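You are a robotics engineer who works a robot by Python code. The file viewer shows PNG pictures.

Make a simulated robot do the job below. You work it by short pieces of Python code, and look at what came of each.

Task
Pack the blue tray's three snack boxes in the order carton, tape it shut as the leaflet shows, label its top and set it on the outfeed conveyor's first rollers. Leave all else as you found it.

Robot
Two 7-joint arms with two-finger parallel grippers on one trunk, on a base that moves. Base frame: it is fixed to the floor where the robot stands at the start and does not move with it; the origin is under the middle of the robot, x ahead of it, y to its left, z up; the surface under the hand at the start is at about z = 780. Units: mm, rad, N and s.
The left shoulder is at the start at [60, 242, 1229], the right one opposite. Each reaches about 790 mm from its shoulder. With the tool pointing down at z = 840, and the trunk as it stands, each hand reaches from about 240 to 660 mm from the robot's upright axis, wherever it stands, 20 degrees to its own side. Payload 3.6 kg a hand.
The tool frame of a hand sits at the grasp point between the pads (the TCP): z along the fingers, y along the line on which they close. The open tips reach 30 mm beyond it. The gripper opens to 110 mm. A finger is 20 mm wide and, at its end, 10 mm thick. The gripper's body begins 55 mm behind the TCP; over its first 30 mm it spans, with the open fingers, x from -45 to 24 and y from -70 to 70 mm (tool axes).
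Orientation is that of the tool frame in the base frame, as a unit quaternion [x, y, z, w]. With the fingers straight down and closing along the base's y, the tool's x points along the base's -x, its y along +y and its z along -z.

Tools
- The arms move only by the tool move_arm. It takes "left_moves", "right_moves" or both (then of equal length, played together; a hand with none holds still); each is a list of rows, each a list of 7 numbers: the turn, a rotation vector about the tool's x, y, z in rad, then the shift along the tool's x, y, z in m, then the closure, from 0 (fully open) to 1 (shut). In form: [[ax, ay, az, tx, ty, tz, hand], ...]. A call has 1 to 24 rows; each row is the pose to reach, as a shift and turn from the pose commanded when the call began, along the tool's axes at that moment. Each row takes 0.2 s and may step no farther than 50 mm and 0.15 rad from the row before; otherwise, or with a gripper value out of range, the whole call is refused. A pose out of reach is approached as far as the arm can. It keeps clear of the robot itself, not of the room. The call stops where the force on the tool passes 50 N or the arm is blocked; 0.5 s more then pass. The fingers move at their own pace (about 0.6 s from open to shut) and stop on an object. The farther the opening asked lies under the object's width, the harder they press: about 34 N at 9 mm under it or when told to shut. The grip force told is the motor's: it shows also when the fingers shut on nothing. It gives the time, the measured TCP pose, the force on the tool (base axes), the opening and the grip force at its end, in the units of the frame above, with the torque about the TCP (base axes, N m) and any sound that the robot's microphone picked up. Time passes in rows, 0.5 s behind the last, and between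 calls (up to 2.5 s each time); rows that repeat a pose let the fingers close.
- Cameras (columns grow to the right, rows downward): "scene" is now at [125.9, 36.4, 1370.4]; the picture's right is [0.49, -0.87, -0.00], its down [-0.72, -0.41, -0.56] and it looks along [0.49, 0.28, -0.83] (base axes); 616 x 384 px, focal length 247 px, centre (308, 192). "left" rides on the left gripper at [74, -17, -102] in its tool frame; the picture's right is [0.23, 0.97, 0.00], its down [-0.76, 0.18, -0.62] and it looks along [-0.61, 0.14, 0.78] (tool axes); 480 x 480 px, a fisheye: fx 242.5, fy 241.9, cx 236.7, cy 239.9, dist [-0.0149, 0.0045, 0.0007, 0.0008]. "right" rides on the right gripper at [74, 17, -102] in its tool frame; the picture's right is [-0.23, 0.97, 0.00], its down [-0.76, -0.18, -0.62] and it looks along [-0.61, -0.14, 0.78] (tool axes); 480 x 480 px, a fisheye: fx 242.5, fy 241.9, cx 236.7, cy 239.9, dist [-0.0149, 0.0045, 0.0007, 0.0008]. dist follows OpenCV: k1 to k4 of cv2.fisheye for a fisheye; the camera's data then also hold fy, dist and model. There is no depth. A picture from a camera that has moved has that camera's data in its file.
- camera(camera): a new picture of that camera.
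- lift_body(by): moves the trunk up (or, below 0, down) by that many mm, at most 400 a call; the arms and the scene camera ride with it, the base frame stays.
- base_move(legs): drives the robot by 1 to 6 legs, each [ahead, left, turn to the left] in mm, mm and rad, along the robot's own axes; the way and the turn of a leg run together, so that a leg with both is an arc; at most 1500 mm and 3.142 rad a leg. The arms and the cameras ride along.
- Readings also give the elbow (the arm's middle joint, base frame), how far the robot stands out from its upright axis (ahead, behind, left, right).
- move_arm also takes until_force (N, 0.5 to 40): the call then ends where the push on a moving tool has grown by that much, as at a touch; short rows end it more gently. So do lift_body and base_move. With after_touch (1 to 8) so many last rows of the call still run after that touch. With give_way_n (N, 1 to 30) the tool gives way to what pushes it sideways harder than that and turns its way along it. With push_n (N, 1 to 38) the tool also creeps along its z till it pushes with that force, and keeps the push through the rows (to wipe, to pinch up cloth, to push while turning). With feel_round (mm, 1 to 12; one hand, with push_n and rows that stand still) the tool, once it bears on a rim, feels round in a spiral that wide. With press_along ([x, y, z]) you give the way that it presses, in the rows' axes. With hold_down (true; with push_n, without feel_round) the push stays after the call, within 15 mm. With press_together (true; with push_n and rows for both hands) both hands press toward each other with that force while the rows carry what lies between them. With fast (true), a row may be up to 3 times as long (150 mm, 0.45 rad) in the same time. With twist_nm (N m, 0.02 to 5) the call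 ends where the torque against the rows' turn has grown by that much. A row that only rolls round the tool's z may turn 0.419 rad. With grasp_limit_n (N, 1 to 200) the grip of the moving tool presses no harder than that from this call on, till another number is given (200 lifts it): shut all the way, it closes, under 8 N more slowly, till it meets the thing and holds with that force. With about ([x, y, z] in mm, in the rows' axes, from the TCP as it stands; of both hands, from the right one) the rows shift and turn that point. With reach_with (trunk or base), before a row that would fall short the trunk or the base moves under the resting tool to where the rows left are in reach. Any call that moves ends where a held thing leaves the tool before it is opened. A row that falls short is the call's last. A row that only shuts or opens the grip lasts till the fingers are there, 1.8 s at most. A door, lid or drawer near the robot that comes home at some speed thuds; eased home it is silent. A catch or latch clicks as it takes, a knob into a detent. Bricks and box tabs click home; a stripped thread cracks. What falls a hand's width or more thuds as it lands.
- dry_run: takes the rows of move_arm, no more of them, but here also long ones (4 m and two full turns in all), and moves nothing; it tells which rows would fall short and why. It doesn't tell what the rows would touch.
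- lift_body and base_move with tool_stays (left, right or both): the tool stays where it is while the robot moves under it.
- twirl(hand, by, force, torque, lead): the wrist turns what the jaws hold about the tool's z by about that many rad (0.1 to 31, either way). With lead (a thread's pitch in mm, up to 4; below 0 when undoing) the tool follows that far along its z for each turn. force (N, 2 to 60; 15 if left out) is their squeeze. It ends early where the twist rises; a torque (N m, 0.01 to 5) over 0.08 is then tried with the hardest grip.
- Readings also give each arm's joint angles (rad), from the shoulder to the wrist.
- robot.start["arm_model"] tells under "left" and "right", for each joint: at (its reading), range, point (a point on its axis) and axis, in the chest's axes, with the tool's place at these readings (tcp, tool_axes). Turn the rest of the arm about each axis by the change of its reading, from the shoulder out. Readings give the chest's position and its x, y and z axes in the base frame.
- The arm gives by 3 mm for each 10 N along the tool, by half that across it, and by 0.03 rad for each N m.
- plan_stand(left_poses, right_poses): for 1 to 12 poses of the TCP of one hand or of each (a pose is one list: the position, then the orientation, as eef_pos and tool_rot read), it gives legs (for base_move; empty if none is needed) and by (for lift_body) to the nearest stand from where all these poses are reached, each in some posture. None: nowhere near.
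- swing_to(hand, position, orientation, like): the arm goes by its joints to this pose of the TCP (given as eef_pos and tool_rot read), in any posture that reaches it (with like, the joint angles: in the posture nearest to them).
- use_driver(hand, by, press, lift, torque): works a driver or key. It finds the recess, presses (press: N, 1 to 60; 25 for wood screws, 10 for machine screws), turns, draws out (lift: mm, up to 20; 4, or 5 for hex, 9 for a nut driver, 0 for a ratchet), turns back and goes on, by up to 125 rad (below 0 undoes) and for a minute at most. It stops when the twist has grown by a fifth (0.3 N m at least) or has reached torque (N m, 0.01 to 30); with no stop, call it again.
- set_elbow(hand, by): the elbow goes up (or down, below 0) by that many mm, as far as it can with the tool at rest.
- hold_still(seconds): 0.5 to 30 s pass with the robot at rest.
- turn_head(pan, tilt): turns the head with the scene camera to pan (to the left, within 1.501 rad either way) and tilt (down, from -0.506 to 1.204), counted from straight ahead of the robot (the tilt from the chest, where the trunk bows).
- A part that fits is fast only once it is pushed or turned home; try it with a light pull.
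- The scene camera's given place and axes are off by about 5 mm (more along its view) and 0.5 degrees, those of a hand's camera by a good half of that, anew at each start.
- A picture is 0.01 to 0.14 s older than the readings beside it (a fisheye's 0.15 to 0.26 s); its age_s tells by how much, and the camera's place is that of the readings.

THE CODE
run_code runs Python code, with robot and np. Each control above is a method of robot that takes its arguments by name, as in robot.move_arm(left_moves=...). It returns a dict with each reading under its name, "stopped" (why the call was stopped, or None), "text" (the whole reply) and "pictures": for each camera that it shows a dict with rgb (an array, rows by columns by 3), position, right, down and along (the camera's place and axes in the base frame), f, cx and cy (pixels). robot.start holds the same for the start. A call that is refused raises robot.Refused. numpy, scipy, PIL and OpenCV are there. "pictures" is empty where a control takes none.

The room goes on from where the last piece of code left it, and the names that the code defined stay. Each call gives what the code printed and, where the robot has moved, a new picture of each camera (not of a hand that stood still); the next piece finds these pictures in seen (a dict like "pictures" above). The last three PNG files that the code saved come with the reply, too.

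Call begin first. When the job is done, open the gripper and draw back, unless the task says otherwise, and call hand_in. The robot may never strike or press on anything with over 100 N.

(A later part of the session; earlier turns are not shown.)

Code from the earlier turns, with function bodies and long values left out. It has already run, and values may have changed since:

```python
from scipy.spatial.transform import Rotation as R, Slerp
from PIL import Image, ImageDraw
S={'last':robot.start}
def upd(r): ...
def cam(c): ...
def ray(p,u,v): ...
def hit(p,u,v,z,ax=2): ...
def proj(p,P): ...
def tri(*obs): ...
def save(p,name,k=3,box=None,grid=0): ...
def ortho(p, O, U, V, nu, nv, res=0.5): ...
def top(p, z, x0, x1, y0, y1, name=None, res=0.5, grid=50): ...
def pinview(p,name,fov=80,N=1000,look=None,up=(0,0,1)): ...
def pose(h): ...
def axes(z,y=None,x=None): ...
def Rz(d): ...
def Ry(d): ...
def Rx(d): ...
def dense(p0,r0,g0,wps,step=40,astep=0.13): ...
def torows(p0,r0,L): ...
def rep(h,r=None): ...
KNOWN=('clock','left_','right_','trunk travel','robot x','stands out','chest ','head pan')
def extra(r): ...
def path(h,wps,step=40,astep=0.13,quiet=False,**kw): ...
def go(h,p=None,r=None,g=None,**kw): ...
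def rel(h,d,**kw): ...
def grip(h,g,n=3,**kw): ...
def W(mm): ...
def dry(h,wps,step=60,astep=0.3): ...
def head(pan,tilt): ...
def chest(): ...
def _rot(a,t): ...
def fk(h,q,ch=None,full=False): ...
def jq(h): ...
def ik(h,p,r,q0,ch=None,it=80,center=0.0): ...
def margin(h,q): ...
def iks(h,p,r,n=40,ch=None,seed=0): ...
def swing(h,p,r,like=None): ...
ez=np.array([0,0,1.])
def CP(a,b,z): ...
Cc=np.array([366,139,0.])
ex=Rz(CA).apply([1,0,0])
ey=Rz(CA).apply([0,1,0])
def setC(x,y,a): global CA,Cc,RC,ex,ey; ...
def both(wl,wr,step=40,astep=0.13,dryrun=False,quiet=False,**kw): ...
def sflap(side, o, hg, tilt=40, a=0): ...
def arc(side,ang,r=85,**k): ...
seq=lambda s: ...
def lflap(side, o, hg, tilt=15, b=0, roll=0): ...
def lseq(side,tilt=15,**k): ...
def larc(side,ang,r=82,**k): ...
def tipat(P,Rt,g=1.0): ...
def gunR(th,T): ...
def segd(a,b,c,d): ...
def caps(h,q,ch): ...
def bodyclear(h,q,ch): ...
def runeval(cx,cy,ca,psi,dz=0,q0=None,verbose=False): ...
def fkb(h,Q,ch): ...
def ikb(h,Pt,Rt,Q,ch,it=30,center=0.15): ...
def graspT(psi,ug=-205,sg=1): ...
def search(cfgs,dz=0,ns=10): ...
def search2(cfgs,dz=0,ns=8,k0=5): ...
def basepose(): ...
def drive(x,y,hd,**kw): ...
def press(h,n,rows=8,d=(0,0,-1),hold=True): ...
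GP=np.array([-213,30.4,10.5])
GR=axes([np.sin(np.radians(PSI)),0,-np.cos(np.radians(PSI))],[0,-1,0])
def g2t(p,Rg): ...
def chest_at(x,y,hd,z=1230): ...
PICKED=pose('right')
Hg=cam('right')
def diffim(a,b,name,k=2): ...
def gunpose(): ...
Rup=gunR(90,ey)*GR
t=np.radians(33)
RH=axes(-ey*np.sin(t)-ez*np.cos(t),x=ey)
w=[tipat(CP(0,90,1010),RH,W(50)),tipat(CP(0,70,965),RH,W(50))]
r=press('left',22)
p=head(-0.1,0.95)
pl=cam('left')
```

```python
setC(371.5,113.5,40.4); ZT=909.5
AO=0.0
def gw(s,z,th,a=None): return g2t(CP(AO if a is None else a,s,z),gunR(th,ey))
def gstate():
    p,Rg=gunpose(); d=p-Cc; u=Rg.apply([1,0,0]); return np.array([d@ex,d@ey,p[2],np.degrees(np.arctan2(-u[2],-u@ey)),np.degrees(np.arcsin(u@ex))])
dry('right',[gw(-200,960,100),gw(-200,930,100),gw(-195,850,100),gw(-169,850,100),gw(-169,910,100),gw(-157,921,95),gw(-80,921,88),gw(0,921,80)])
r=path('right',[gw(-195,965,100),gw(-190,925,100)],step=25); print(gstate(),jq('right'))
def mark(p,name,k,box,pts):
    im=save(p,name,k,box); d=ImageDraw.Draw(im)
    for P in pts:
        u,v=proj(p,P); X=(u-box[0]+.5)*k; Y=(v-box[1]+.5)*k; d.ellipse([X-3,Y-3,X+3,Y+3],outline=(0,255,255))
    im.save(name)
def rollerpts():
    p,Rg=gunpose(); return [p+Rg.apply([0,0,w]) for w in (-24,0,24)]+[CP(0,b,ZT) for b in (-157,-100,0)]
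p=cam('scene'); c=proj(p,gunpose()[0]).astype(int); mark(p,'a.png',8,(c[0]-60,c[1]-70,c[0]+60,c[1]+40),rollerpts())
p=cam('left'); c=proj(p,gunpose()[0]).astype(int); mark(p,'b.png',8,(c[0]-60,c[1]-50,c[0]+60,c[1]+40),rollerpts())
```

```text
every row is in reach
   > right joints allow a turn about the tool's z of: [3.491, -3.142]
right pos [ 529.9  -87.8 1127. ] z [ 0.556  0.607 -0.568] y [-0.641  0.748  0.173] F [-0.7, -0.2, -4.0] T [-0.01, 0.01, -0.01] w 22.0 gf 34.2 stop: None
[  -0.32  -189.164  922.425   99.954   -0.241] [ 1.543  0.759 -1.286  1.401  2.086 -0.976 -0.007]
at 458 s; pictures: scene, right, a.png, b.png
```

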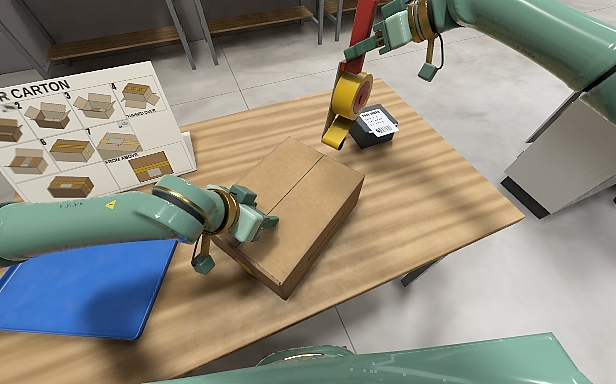

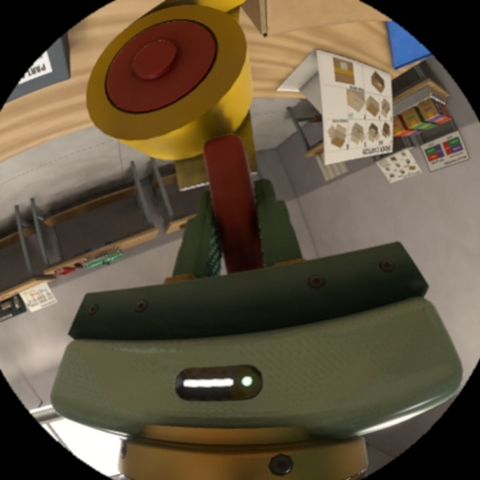

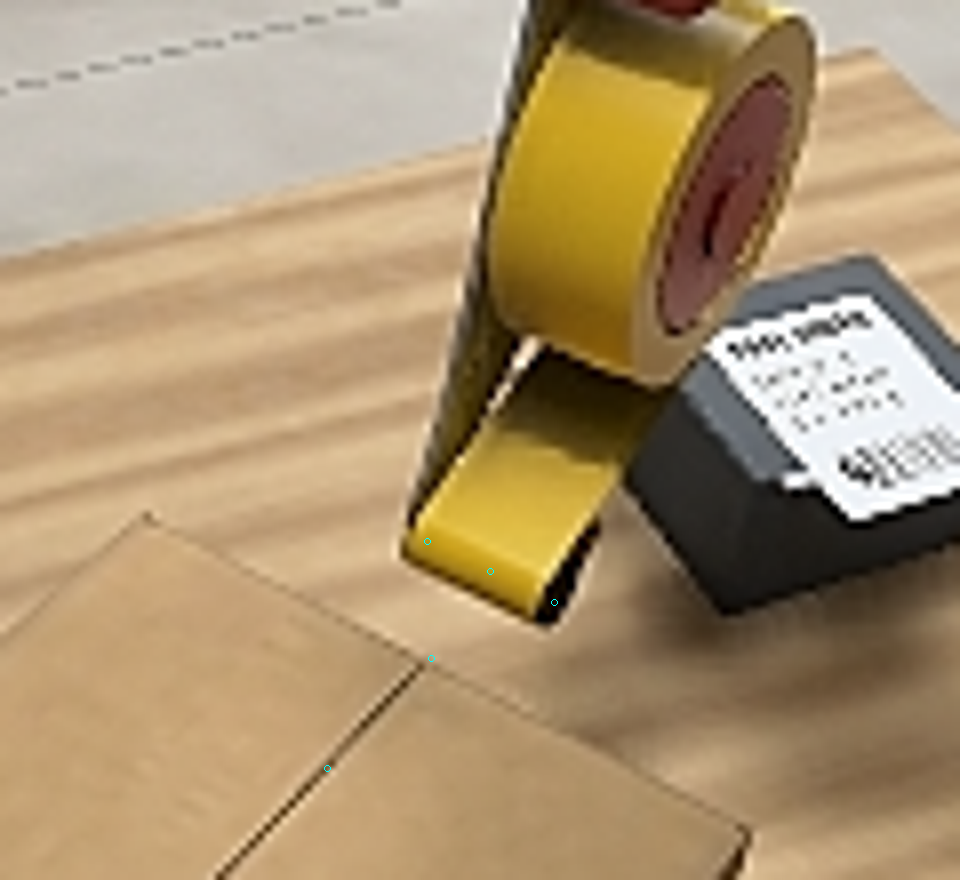

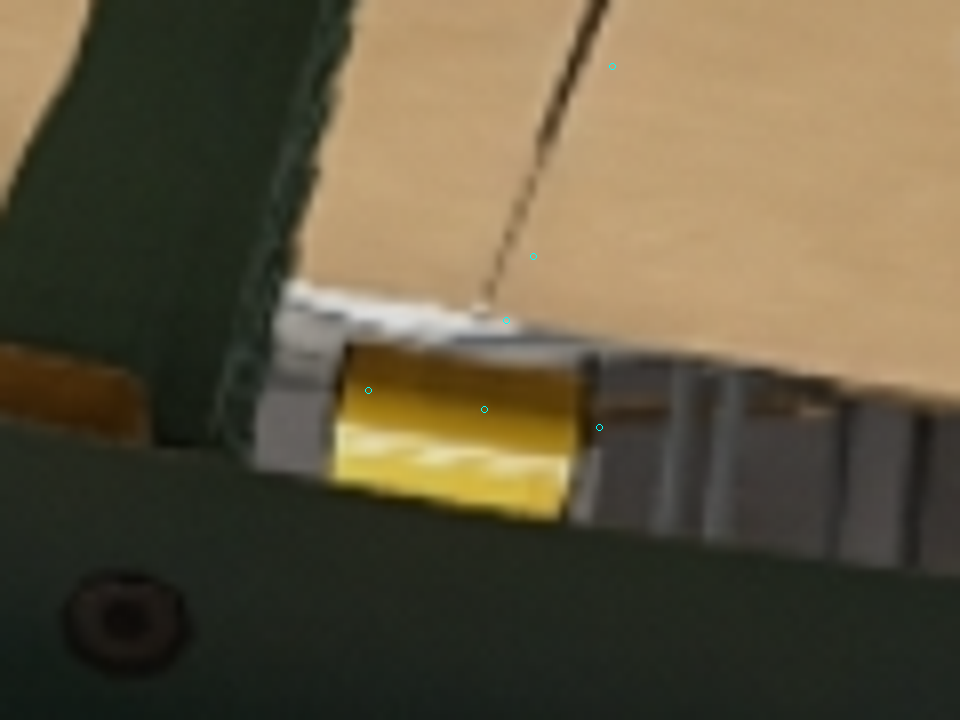

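```python
def fc(r=None,h='right'):
    r=r or S['last']; F=np.array(r[h+'_contact_force']); return np.array([F@ex,F@ey,F[2]+(4.35 if h=='right' else 0)])
def still(t=0.6):
    r=upd(robot.hold_still(seconds=t)); print('gun',gstate(),'F(a,s,z)',fc(r),'T',r['right_ft_torque'],'w',r['right_grip_width'],'L',fc(r,'left')); extra(r); return r
r=path('right',[gw(-190,853,100)],step=20); still()
r=path('right',[gw(-160,853,100)],step=3,until_force=3); still()
```

```text
> right joints allow a turn about the tool's z of: [3.665, -2.967]
right pos [ 530.2  -89.1 1056.1] z [ 0.561  0.608 -0.562] y [-0.636  0.751  0.178] F [0.6, -0.6, -4.2] T [0.01, 0.01, -0.04] w 22.0 gf 33.5 stop: None
gun [   1.243 -189.9    851.827  100.069    0.232] F(a,s,z) [-0.045  0.564  0.15 ] T [0.0, 0.05, -0.01] w 22.0 L [-0.248 -0.446 22.8  ]
   > right joints allow a turn about the tool's z of: [3.665, -2.967]
   > stopped in row 11 (right hand): the force on the tool changed by as much as was asked; the commanded pose now lies on the row's line, as far along as the tool got
right pos [ 515.3  -69.4 1058.1] z [ 0.562  0.602 -0.567] y [-0.64   0.751  0.163] F [0.8, -2.6, -3.9] T [-0.3, -0.21, -0.04] w 22.0 gf 33.7 stop: stopped in row 11 (right hand): the force on the tool changed by as much as was asked; the commanded pose now lies on the row's line, as far along as the tool got
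gun [   0.343 -168.44   854.095   99.294   -0.105] F(a,s,z) [ 0.486 -2.515  0.95 ] T [-0.36, -0.25, -0.02] w 22.0 L [ 0.925 -0.919 23.6  ]
at 466 s; pictures: scene, right
```

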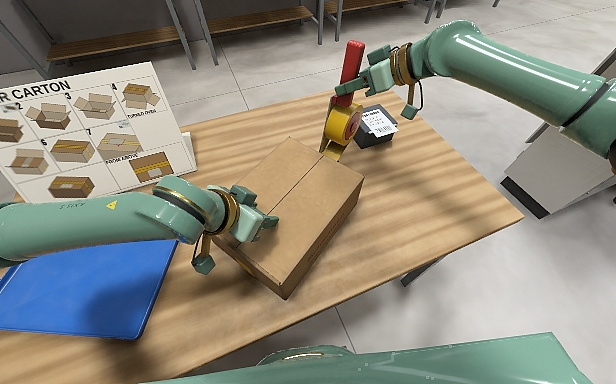

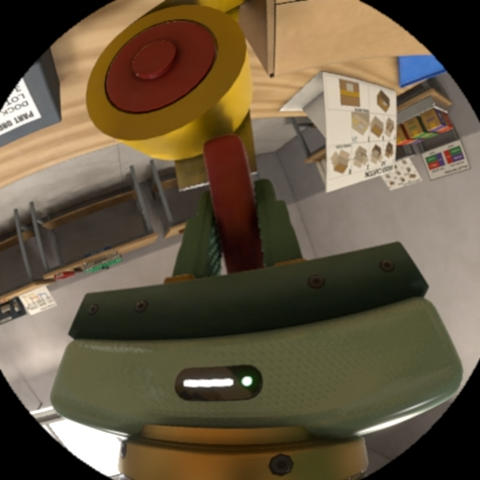

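```python
def cmdpose(h='right'):
    p,r=pose(h); F=np.array(S['last'][h+'_contact_force']); T=np.array(S['last'][h+'_ft_torque']); Ft=r.inv().apply(F)
    return p-r.apply(Ft*[0.15,0.15,0.3]), R.from_rotvec(-0.03*T)*r
def grel(steps,pd=None,step=8,astep=0.05,**kw):
    # steps: list of (da,ds,dz,dth) cumulative offsets of the roller from its commanded pose
    p0,r0=cmdpose(); Rg=r0*GR.inv(); c=p0-Rg.apply(GP); L=[]; prev=np.zeros(4)
    for s in steps:
        s=np.array(s,float); n=max(1,int(np.ceil(max(np.linalg.norm((s-prev)[:3])/step,abs(np.radians(s[3]-prev[3]))/astep))))
        for i in range(1,n+1):
            x=prev+(s-prev)*i/n; Q=R.from_rotvec(ex*np.radians(x[3]))*Rg
            L.append((*g2t(c+x[0]*ex+x[1]*ey+x[2]*ez,Q),1.0))
        prev=s
    assert len(L)<=24,len(L)
    if pd is not None: kw['press_along']=[float(v) for v in r0.inv().apply(pd)]
    r=upd(robot.move_arm(right_moves=torows(p0,r0,L),**kw))
    for l in r['text'].split('\n'):
        if l.strip() and not l.startswith(KNOWN) and 'joints allow' not in l: print('   >',l[:500])
    print('gun',gstate(),'F',fc(r),'T',r['right_ft_torque'],'w',r['right_grip_width'],'L',fc(r,'left'))
    return r
print(np.degrees((gunR(101,ey)*gunR(100,ey).inv()).as_rotvec())@ex)
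r=grel([(0,0,0,0)]*8,pd=ey,push_n=6); still()
r=grel([(0,0,20,0)],pd=ey,push_n=6,step=3); still()
```

```text
0.9999999999999967
   > heard: rip
gun [   0.246 -167.428  852.522   98.685   -0.112] F [-0.128 -3.699  0.45 ] T [-0.61, -0.48, -0.04] w 22.0 L [ 0.141  0.011 22.   ]
gun [   0.082 -167.709  852.513   98.591   -0.143] F(a,s,z) [-0.421 -3.581  1.25 ] T [-0.6, -0.46, -0.08] w 22.0 L [ 0.655 -1.082 22.8  ]
   > heard: rip
gun [  -1.174 -167.512  871.941   98.352   -0.231] F [-0.151 -3.417  0.45 ] T [-0.72, -0.5, -0.06] w 22.0 L [ 1.12 -0.69 23.8 ]
gun [  -1.174 -167.512  871.941   98.352   -0.231] F(a,s,z) [-0.125 -4.621 -0.55 ] T [-0.73, -0.54, -0.13] w 22.0 L [ 0.693  0.198 23.1  ]
at 474 s; pictures: scene, right
```

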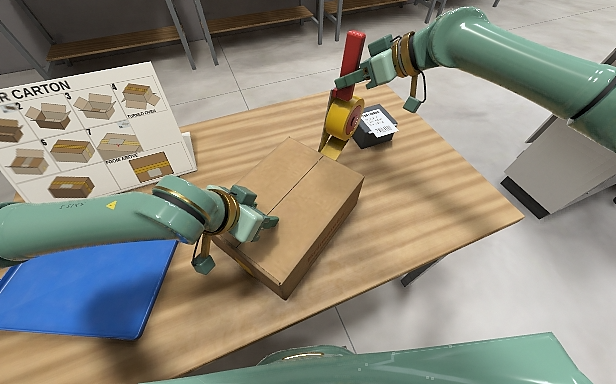

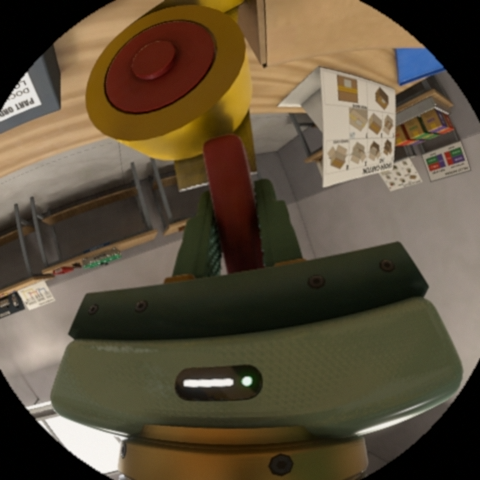

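```python
r=grel([(1,0,30,0)],pd=ey,push_n=6,step=3); still()
pr=cam('right'); save(pr,'a.png',5,(160,0,340,110))
def cstate():
    p0,r0=cmdpose(); Rg=r0*GR.inv(); d=p0-Rg.apply(GP)-Cc; u=Rg.apply([1,0,0]); return np.array([d@ex,d@ey,d[2],np.degrees(np.arctan2(-u[2],-u@ey))])
print(cstate())
```

```text
> heard: rip
gun [   0.432 -166.463  901.343   97.98    -0.253] F [-0.006 -4.328  0.15 ] T [-0.89, -0.65, -0.08] w 22.0 L [ 0.4    0.316 23.2  ]
gun [   0.432 -166.463  901.443   97.98    -0.253] F(a,s,z) [ 0.93  -5.387  0.15 ] T [-0.93, -0.65, -0.1] w 22.0 L [-0.282 -0.023 22.3  ]
[   0.436 -158.689  904.479   99.921]
at 481 s; pictures: scene, right, a.png
```

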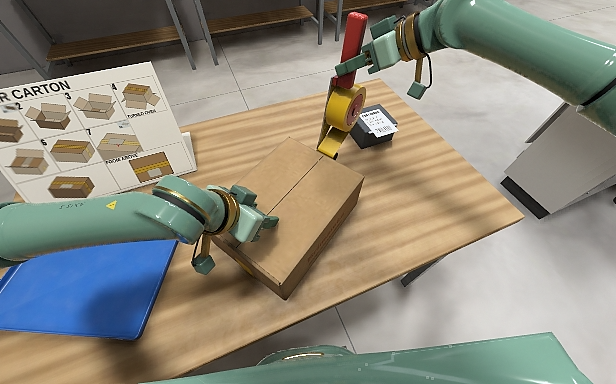

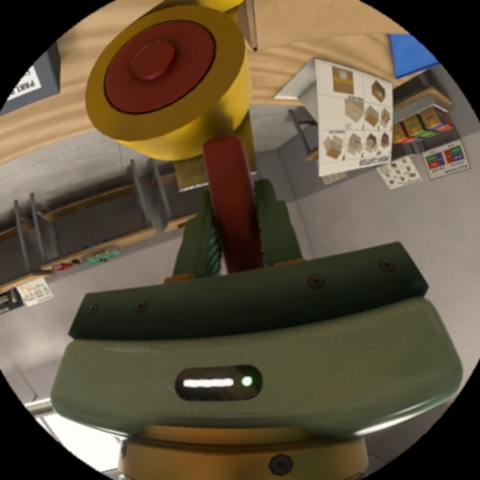

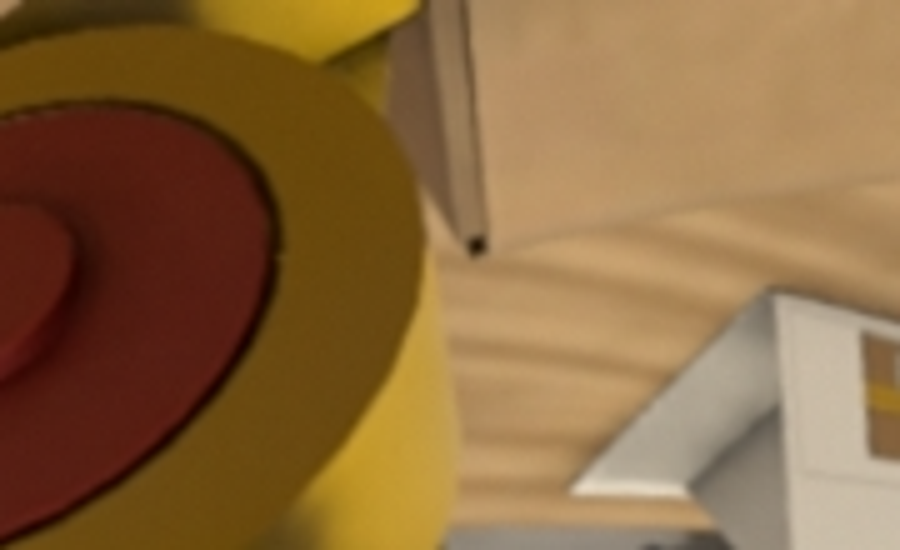

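```python
for st in [(0,0,6,0),(0,3,5,0),(0,3,3,0),(0,4,1.5,0),(0,4,0.5,0)]:
    r=grel([st],step=3); 
    if fc(r)[2]>14 or fc(r)[1]<-8: break
still(); print(cstate())
```

```text
gun [  -0.026 -165.038  908.916   98.313   -0.134] F [ 0.149 -5.379  1.55 ] T [-0.78, -0.61, -0.09] w 22.1 L [ 1.246  0.384 23.3  ]
   > heard: rip
gun [   1.04  -157.315  916.991   99.248    0.14 ] F [ 0.318 -3.947  3.85 ] T [-0.33, -0.33, -0.1] w 22.1 L [ 0.282  0.023 23.6  ]
gun [   2.489 -154.862  918.943   99.474    0.104] F [-0.151 -3.417  4.25 ] T [-0.31, -0.3, -0.07] w 22.1 L [-0.465 -0.392 22.6  ]
gun [   1.346 -145.574  920.51   100.421   -0.089] F [-0.149 -0.792  3.35 ] T [0.09, 0.12, 0.01] w 22.0 L [-0.58  -1.607 22.9  ]
gun [   0.211 -141.974  920.391  100.078   -0.16 ] F [0.324 0.381 0.95 ] T [0.0, 0.07, -0.02] w 22.0 L [ 1.74 -1.35 23.8 ]
gun [   0.58  -142.157  920.491  100.078   -0.16 ] F(a,s,z) [ 0.031  0.499 -0.25 ] T [0.0, 0.03, 0.01] w 22.0 L [-0.157 -1.573 22.2  ]
[   0.407 -142.396  921.376  100.045]
at 487 s; pictures: scene, right
```

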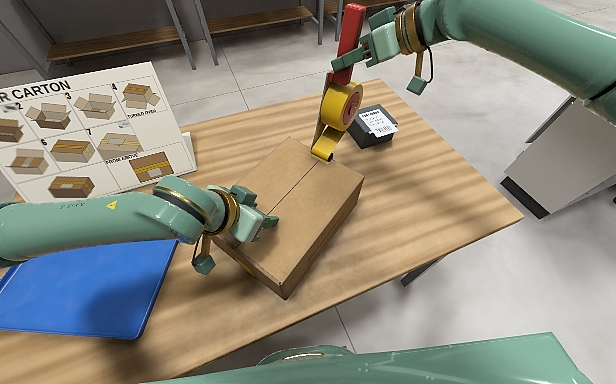

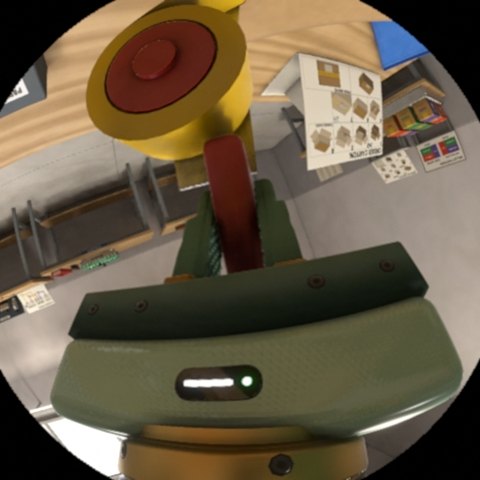

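```python
r=grel([(0,0,0,0)]*4,pd=-ez,push_n=10)
r=grel([(0,60,0,-10)],pd=-ez,push_n=10,step=4); still()
p=cam('scene'); c=proj(p,gunpose()[0]).astype(int); mark(p,'a.png',8,(c[0]-60,c[1]-70,c[0]+60,c[1]+40),[])
p=cam('left'); c=proj(p,gunpose()[0]).astype(int); mark(p,'b.png',8,(c[0]-60,c[1]-50,c[0]+60,c[1]+40),rollerpts())
```

```text
gun [   1.838 -139.53   921.209  101.037    0.187] F [ 0.178 -1.334 10.25 ] T [0.36, 0.37, 0.0] w 22.0 L [ 1.743 -2.272 22.4  ]
   > heard: rip, rip
gun [  2.166 -82.801 921.512  90.248   0.407] F [-0.287 -1.726 16.65 ] T [0.16, 0.12, 0.02] w 22.0 L [ 1.081 -1.97  22.2  ]
gun [  2.267 -82.437 921.472  90.344   0.442] F(a,s,z) [ 1.013 -1.124 15.35 ] T [0.19, 0.12, -0.04] w 22.0 L [ 0.646 -1.863 21.2  ]
at 497 s; pictures: scene, right, a.png, b.png
```

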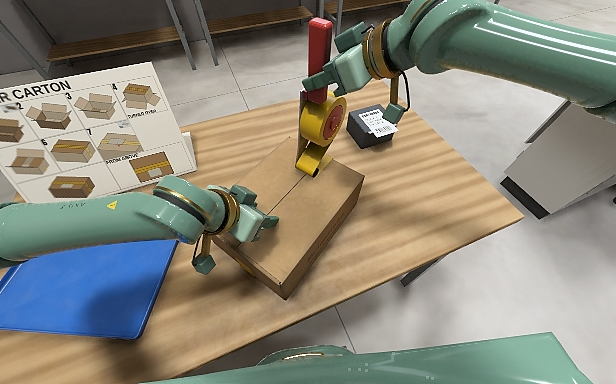

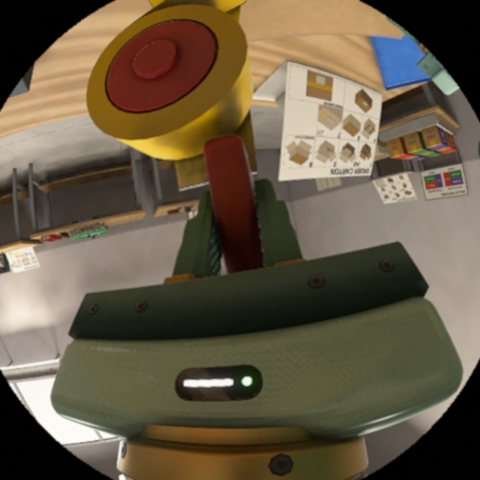

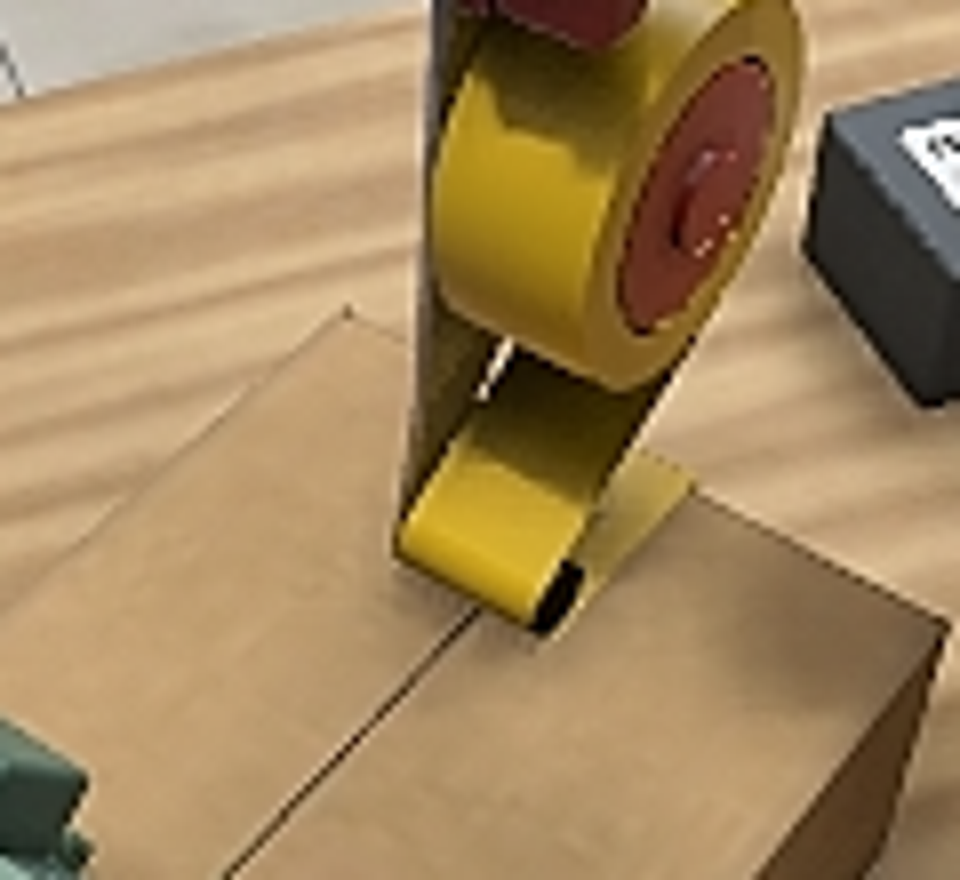

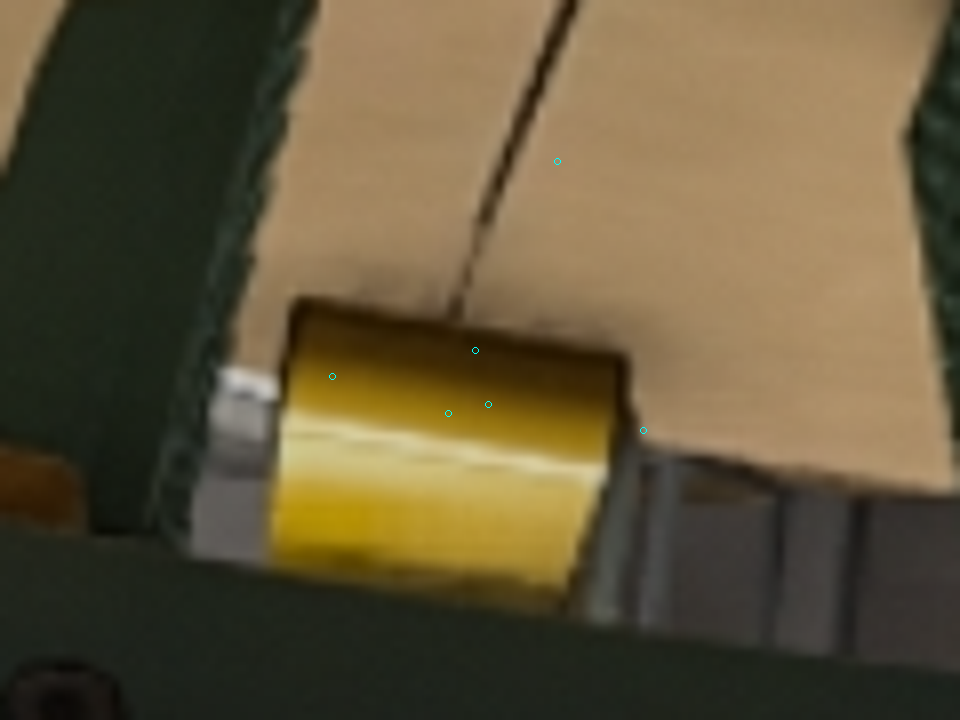

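```python
r=grel([(-1,88,0.5,-4)],pd=-ez,push_n=10,step=4); still(); print(jq('right'),cstate())
p=cam('scene'); c=proj(p,gunpose()[0]).astype(int); mark(p,'a.png',6,(c[0]-70,c[1]-90,c[0]+90,c[1]+60),[])
p=cam('left'); c=proj(p,gunpose()[0]).astype(int); mark(p,'b.png',8,(c[0]-60,c[1]-50,c[0]+60,c[1]+40),rollerpts())
```

```text
> heard: rip, rip, rip, rip
gun [  0.939   3.581 921.306  85.911   0.186] F [ 0.951 -2.123 11.45 ] T [0.03, -0.02, 0.02] w 22.0 L [ 0.711 -1.787 21.7  ]
gun [  1.004   3.658 921.306  85.911   0.186] F(a,s,z) [ 0.646 -1.863 12.05 ] T [0.03, 0.02, -0.01] w 22.0 L [ 2.358 -1.087 21.4  ]
[ 1.62   0.632 -1.417  2.227  1.196 -1.229  1.21 ] [  1.342   3.689 919.81   85.85 ]
at 506 s; pictures: scene, right, a.png, b.png
```

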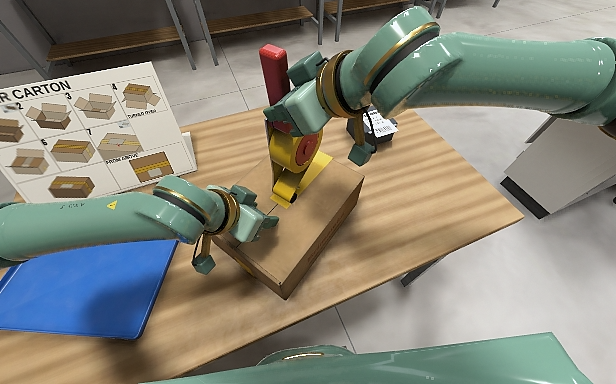

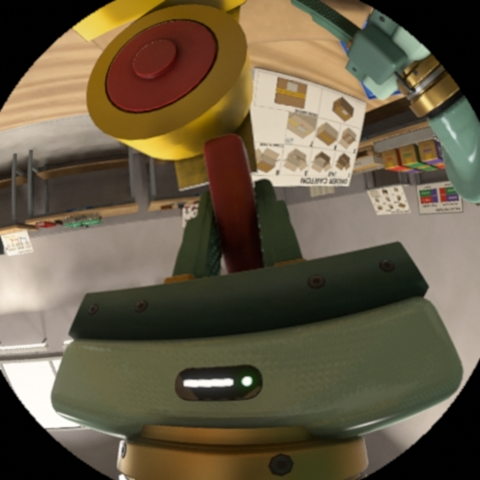

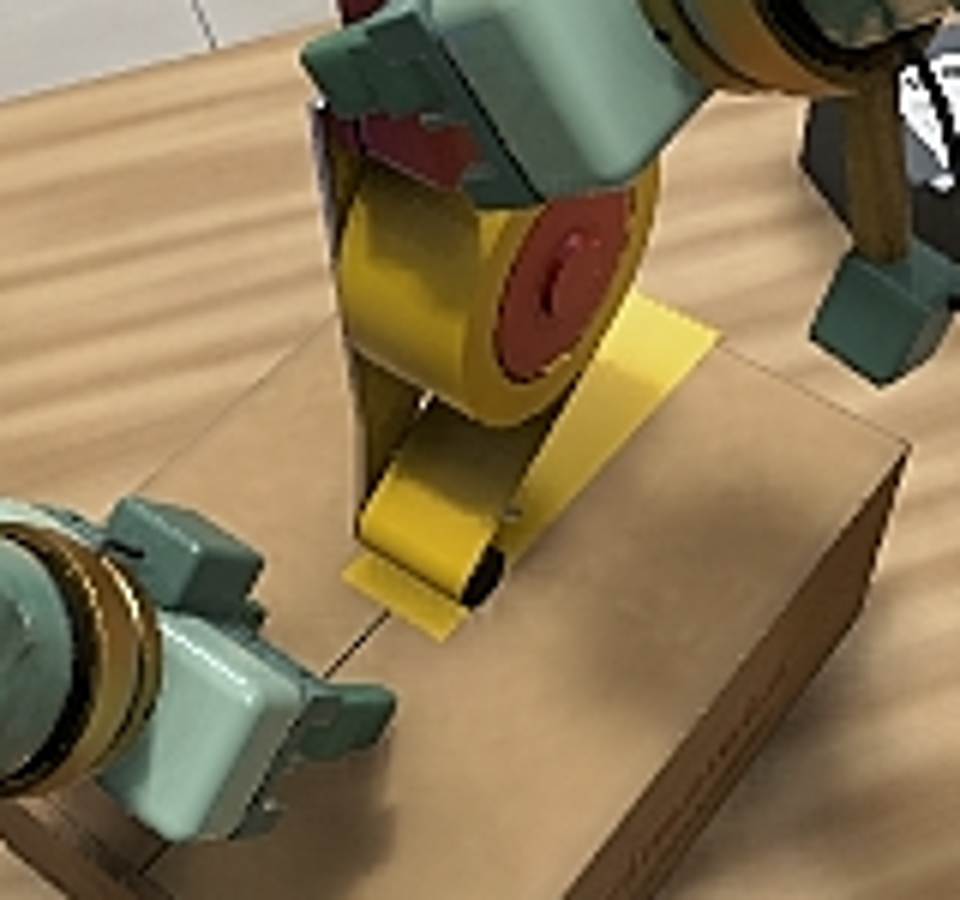

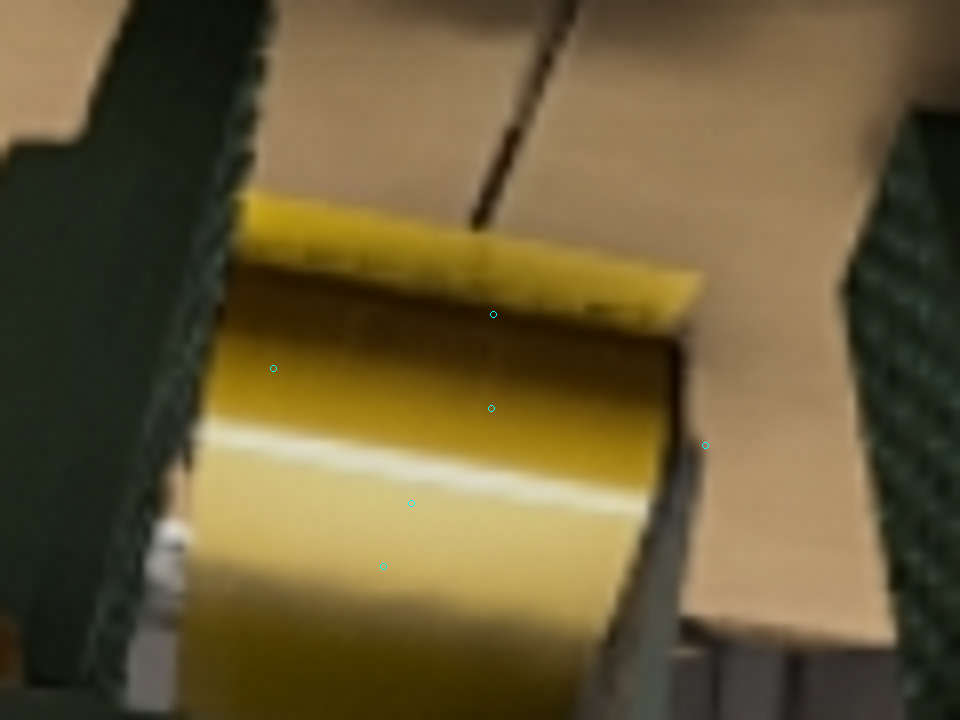

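```python
r=grel([(0,0,0,0)]*3,pd=-ez,push_n=10,hold_down=True)
pl,rl=pose('left')
r=path('left',[(pl+ez*25+ey*5,),(pl+ez*80+ey*40+ex*60,)],step=20); still()
r=drive(-305,300,-8,tool_stays='right'); still(); print(jq('right'),jq('left'))
p=head(-0.05,0.8)
```

```text
gun [  0.486   4.203 921.303  86.025   0.018] F [-0.378 -0.598  8.55 ] T [0.05, -0.04, -0.02] w 22.0 L [ 1.032 -0.484 21.6  ]
   > left joints allow a turn about the tool's z of: [4.189, -1.92]
left pos [ 337.9  247.2 1011.2] z [ 0.354 -0.42  -0.835] y [ 0.763  0.646 -0.001] F [0.7, -1.2, -0.4] T [0.04, -0.01, 0.0] w 49.8 gf 0.1 stop: None
gun [ -0.206   5.408 920.952  86.305  -0.15 ] F(a,s,z) [-0.344 -1.021 10.75 ] T [0.07, 0.08, 0.02] w 22.0 L [-0.183 -0.369 -0.6  ]
base [-306.4    298.7     -0.136] None
gun [  1.095   6.734 920.656  86.593  -0.041] F(a,s,z) [-0.271 -0.164 11.35 ] T [0.15, 0.16, -0.01] w 22.0 L [-0.099  0.347  0.4  ]
[ 1.581  0.522 -1.295  1.216  1.813 -0.929 -0.024] [ 1.326  0.984 -1.384  2.4    1.374 -1.401  1.122]
at 520 s; pictures: scene, left
```

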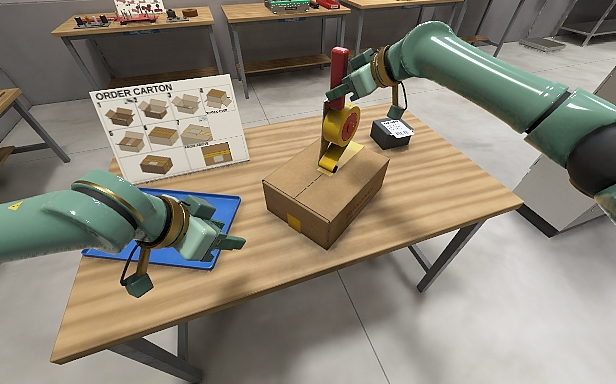

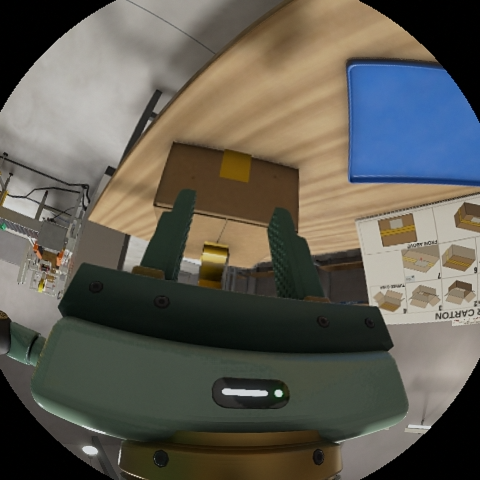

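```python
RH2=axes(-0.2*ex-0.55*ey-0.81*ez,x=ey)
w=[tipat(CP(95,170,990),RH2,1.0),tipat(CP(88,110,935),RH2,1.0)]
dry('left',w+[tipat(CP(88,110,908),RH2)])
dry('right',[gw(60,921,72,1),gw(110,921,55,1),gw(157,921,38,1),gw(169,905,36,1),gw(169,850,36,1),gw(175,845,70,1)])
r=path('left',w,step=25)
r=path('left',[tipat(CP(88,110,908),RH2)],step=5,until_force=6)
r=press('left',18); still()
```

```text
every row is in reach
every row is in reach
   > left joints allow a turn about the tool's z of: [3.142, -3.316]
left pos [361.9 270.5 959.4] z [ 0.201 -0.549 -0.811] y [ 0.74   0.627 -0.241] F [-0.5, 0.5, 0.6] T [-0.01, -0.01, -0.02] w 0.0 gf 26.5 stop: None
   > left joints allow a turn about the tool's z of: [3.142, -2.967]
   > stopped in row 6 (left hand): the force on the tool changed by as much as was asked; the commanded pose now lies on the row's line, as far along as the tool got
left pos [360.8 270.1 941. ] z [ 0.2   -0.551 -0.81 ] y [ 0.742  0.626 -0.242] F [-0.5, 1.2, 2.6] T [0.0, 0.02, 0.04] w 0.0 gf 26.9 stop: stopped in row 6 (left hand): the force on the tool changed by as much as was asked; the commanded pose now lies on the row's line, as far along as the tool got
   > left joints allow a turn about the tool's z of: [2.967, -2.967]
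left pos [360.3 270.6 939.8] z [ 0.206 -0.557 -0.804] y [ 0.744  0.624 -0.241] F [-0.9, 1.9, 18.6] T [-0.08, -0.01, 0.01] w 0.0 gf 26.5 stop: None
gun [  3.545   7.503 921.811  86.281   0.222] F(a,s,z) [ 0.209 -0.834  9.75 ] T [0.15, 0.05, -0.01] w 22.0 L [ 0.775  1.836 17.2  ]
at 531 s; pictures: scene, left
```

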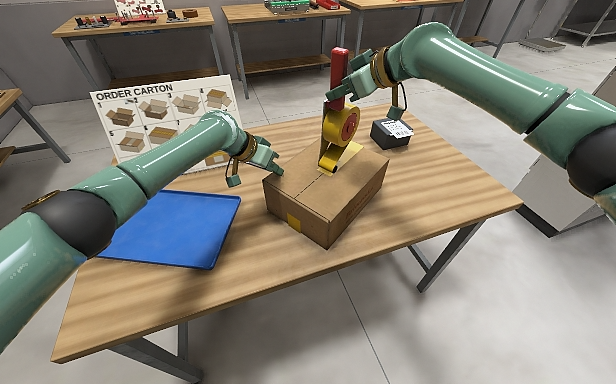

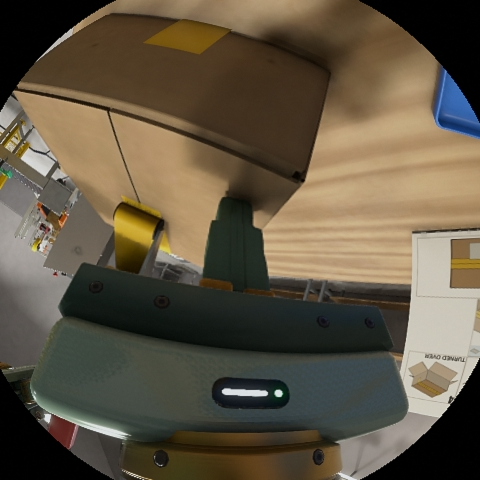

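```python
r=grel([(-2,68,0,-22)],pd=-ez,push_n=9,step=3.5); print(cstate())
r=grel([(0,62,-2,-24)],pd=-ez,push_n=8,step=3); still(); print(jq('right'),cstate())
p=cam('scene'); c=proj(p,gunpose()[0]).astype(int); mark(p,'a.png',6,(c[0]-70,c[1]-90,c[0]+90,c[1]+60),[])
p=cam('left'); save(p,'b.png',4,(0,0,280,280))
```

```text
> heard: rip, rip
gun [ -1.146  66.482 923.132  62.029   0.191] F [-0.256 -1.227 13.75 ] T [-0.66, -0.58, -0.02] w 22.0 L [ 1.129  2.716 18.3  ]
[ -0.579  71.847 919.512  63.539]
   > heard: rip, rip
gun [ -2.749 130.496 922.67   38.498   0.051] F [-0.005 -1.703  7.55 ] T [-0.65, -0.66, -0.02] w 22.0 L [-0.337  3.307 18.7  ]
gun [ -2.633 130.688 922.53   38.592   0.104] F(a,s,z) [ 0.407 -1.528  7.85 ] T [-0.58, -0.63, -0.03] w 22.0 L [ 0.676  2.183 18.4  ]
[ 1.452  0.154 -1.618  2.011  0.714 -1.852  1.121] [ -3.026 134.953 918.25   40.053]
at 546 s; pictures: scene, right, a.png, b.png
```

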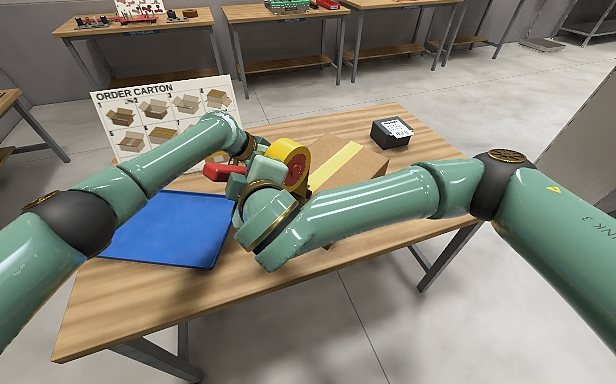

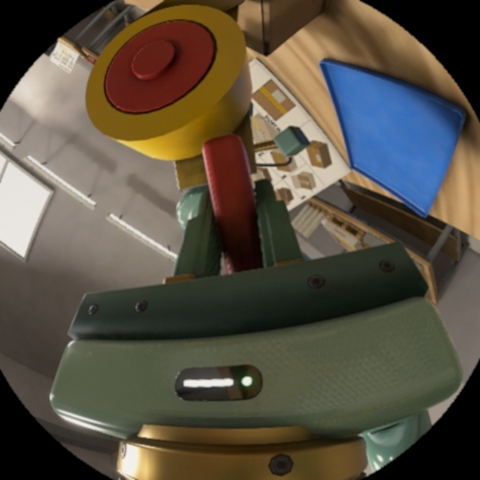

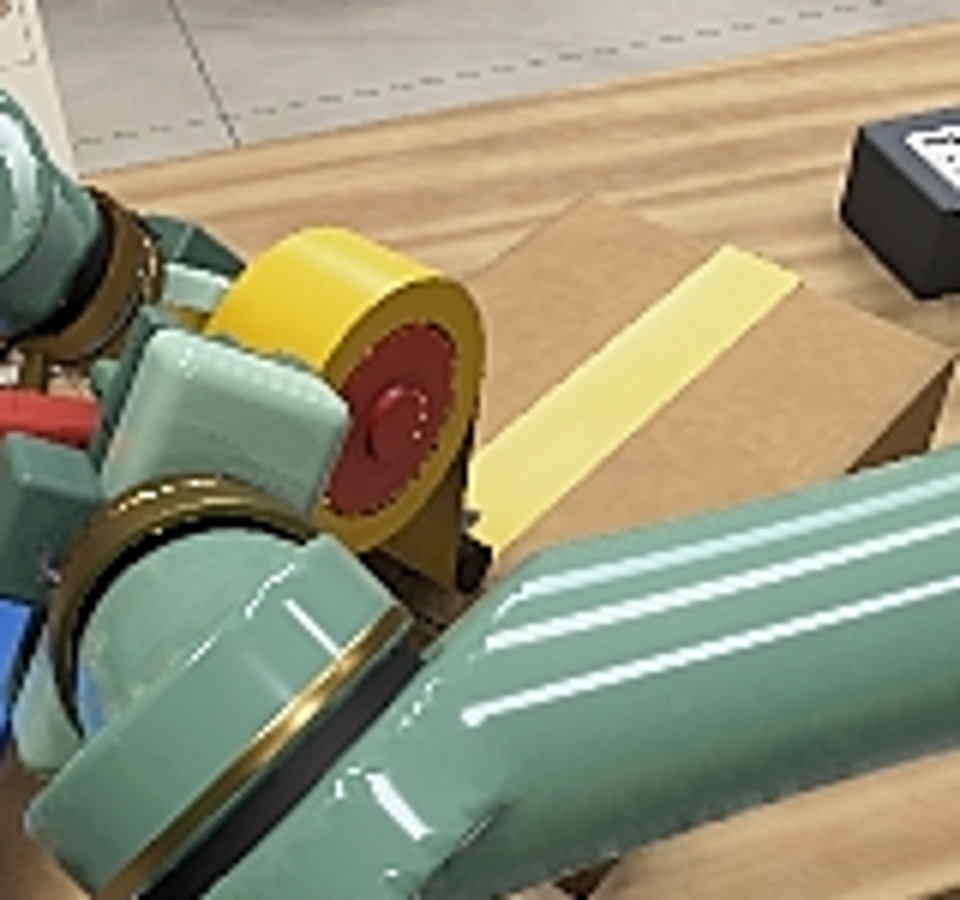

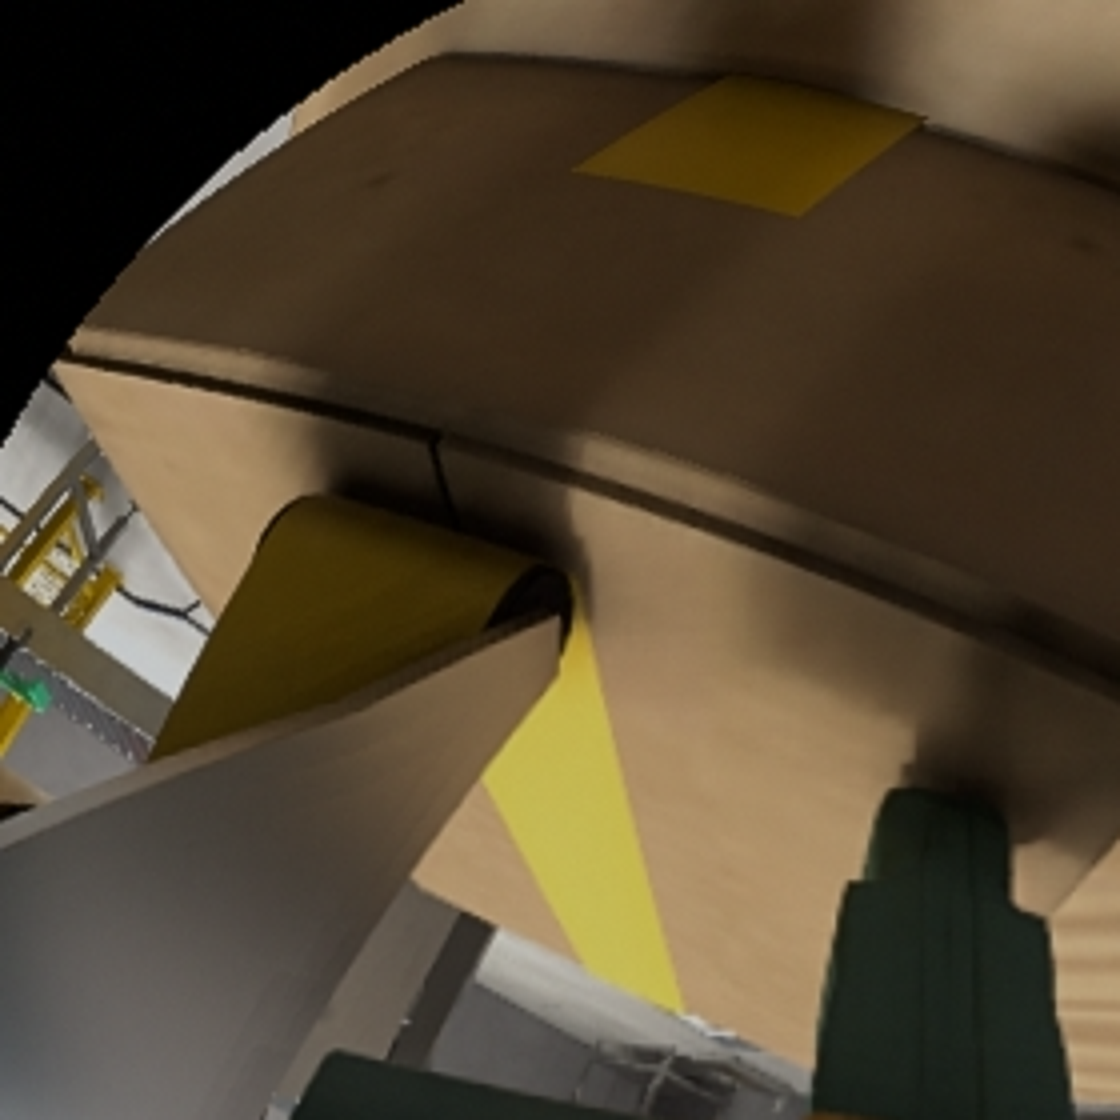

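```python
r=grel([(3,19,-1,-4)],pd=-ez,push_n=7,step=2.5); print(cstate())
def pdir(d): d=np.radians(d); return -ey*np.sin(d)-ez*np.cos(d)
for st,d in [((0,5,-1.5,0),20),((0,4,-3.5,0),40),((0,3.5,-4.5,0),55),((0,1.5,-6,0),75)]:
    r=grel([st,st,st],pd=pdir(d),push_n=6,step=2)
    if np.linalg.norm(fc(r))>18: break
still(); print(cstate())
p=cam('left'); save(p,'b.png',4,(0,0,280,280))
```

```text
> heard: rip
gun [  2.051 153.412 923.024  35.308   0.151] F [-0.643  0.941  4.75 ] T [-0.33, -0.23, -0.05] w 22.0 L [ 0.078  2.56  18.7  ]
[  2.689 154.999 921.056  35.996]
gun [  2.801 155.742 921.945  34.538   0.257] F [ 0.152 -0.13   6.85 ] T [-0.55, -0.52, 0.02] w 22.0 L [ 0.165  2.354 18.9  ]
gun [  1.554 160.163 922.694  33.949   0.328] F [ 0.687  2.042 11.15 ] T [-0.73, -0.64, 0.04] w 22.0 L [ 0.408  1.097 18.1  ]
gun [  2.921 173.87  906.784  37.32   -0.02 ] F [-0.224  1.897 -0.15 ] T [0.49, 0.49, 0.03] w 22.0 L [-0.376  2.027 18.8  ]
gun [  1.844 174.283 899.458  37.479   0.112] F [ 0.475  3.798 -0.35 ] T [0.63, 0.56, 0.01] w 22.0 L [-0.723  1.928 17.4  ]
gun [  1.779 174.207 899.458  37.479   0.112] F(a,s,z) [-1.648  2.847  0.75 ] T [0.62, 0.59, -0.02] w 22.0 L [-0.745  2.21  18.   ]
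[  2.498 169.803 903.848  36.01 ]
at 558 s; pictures: scene, right, b.png
```

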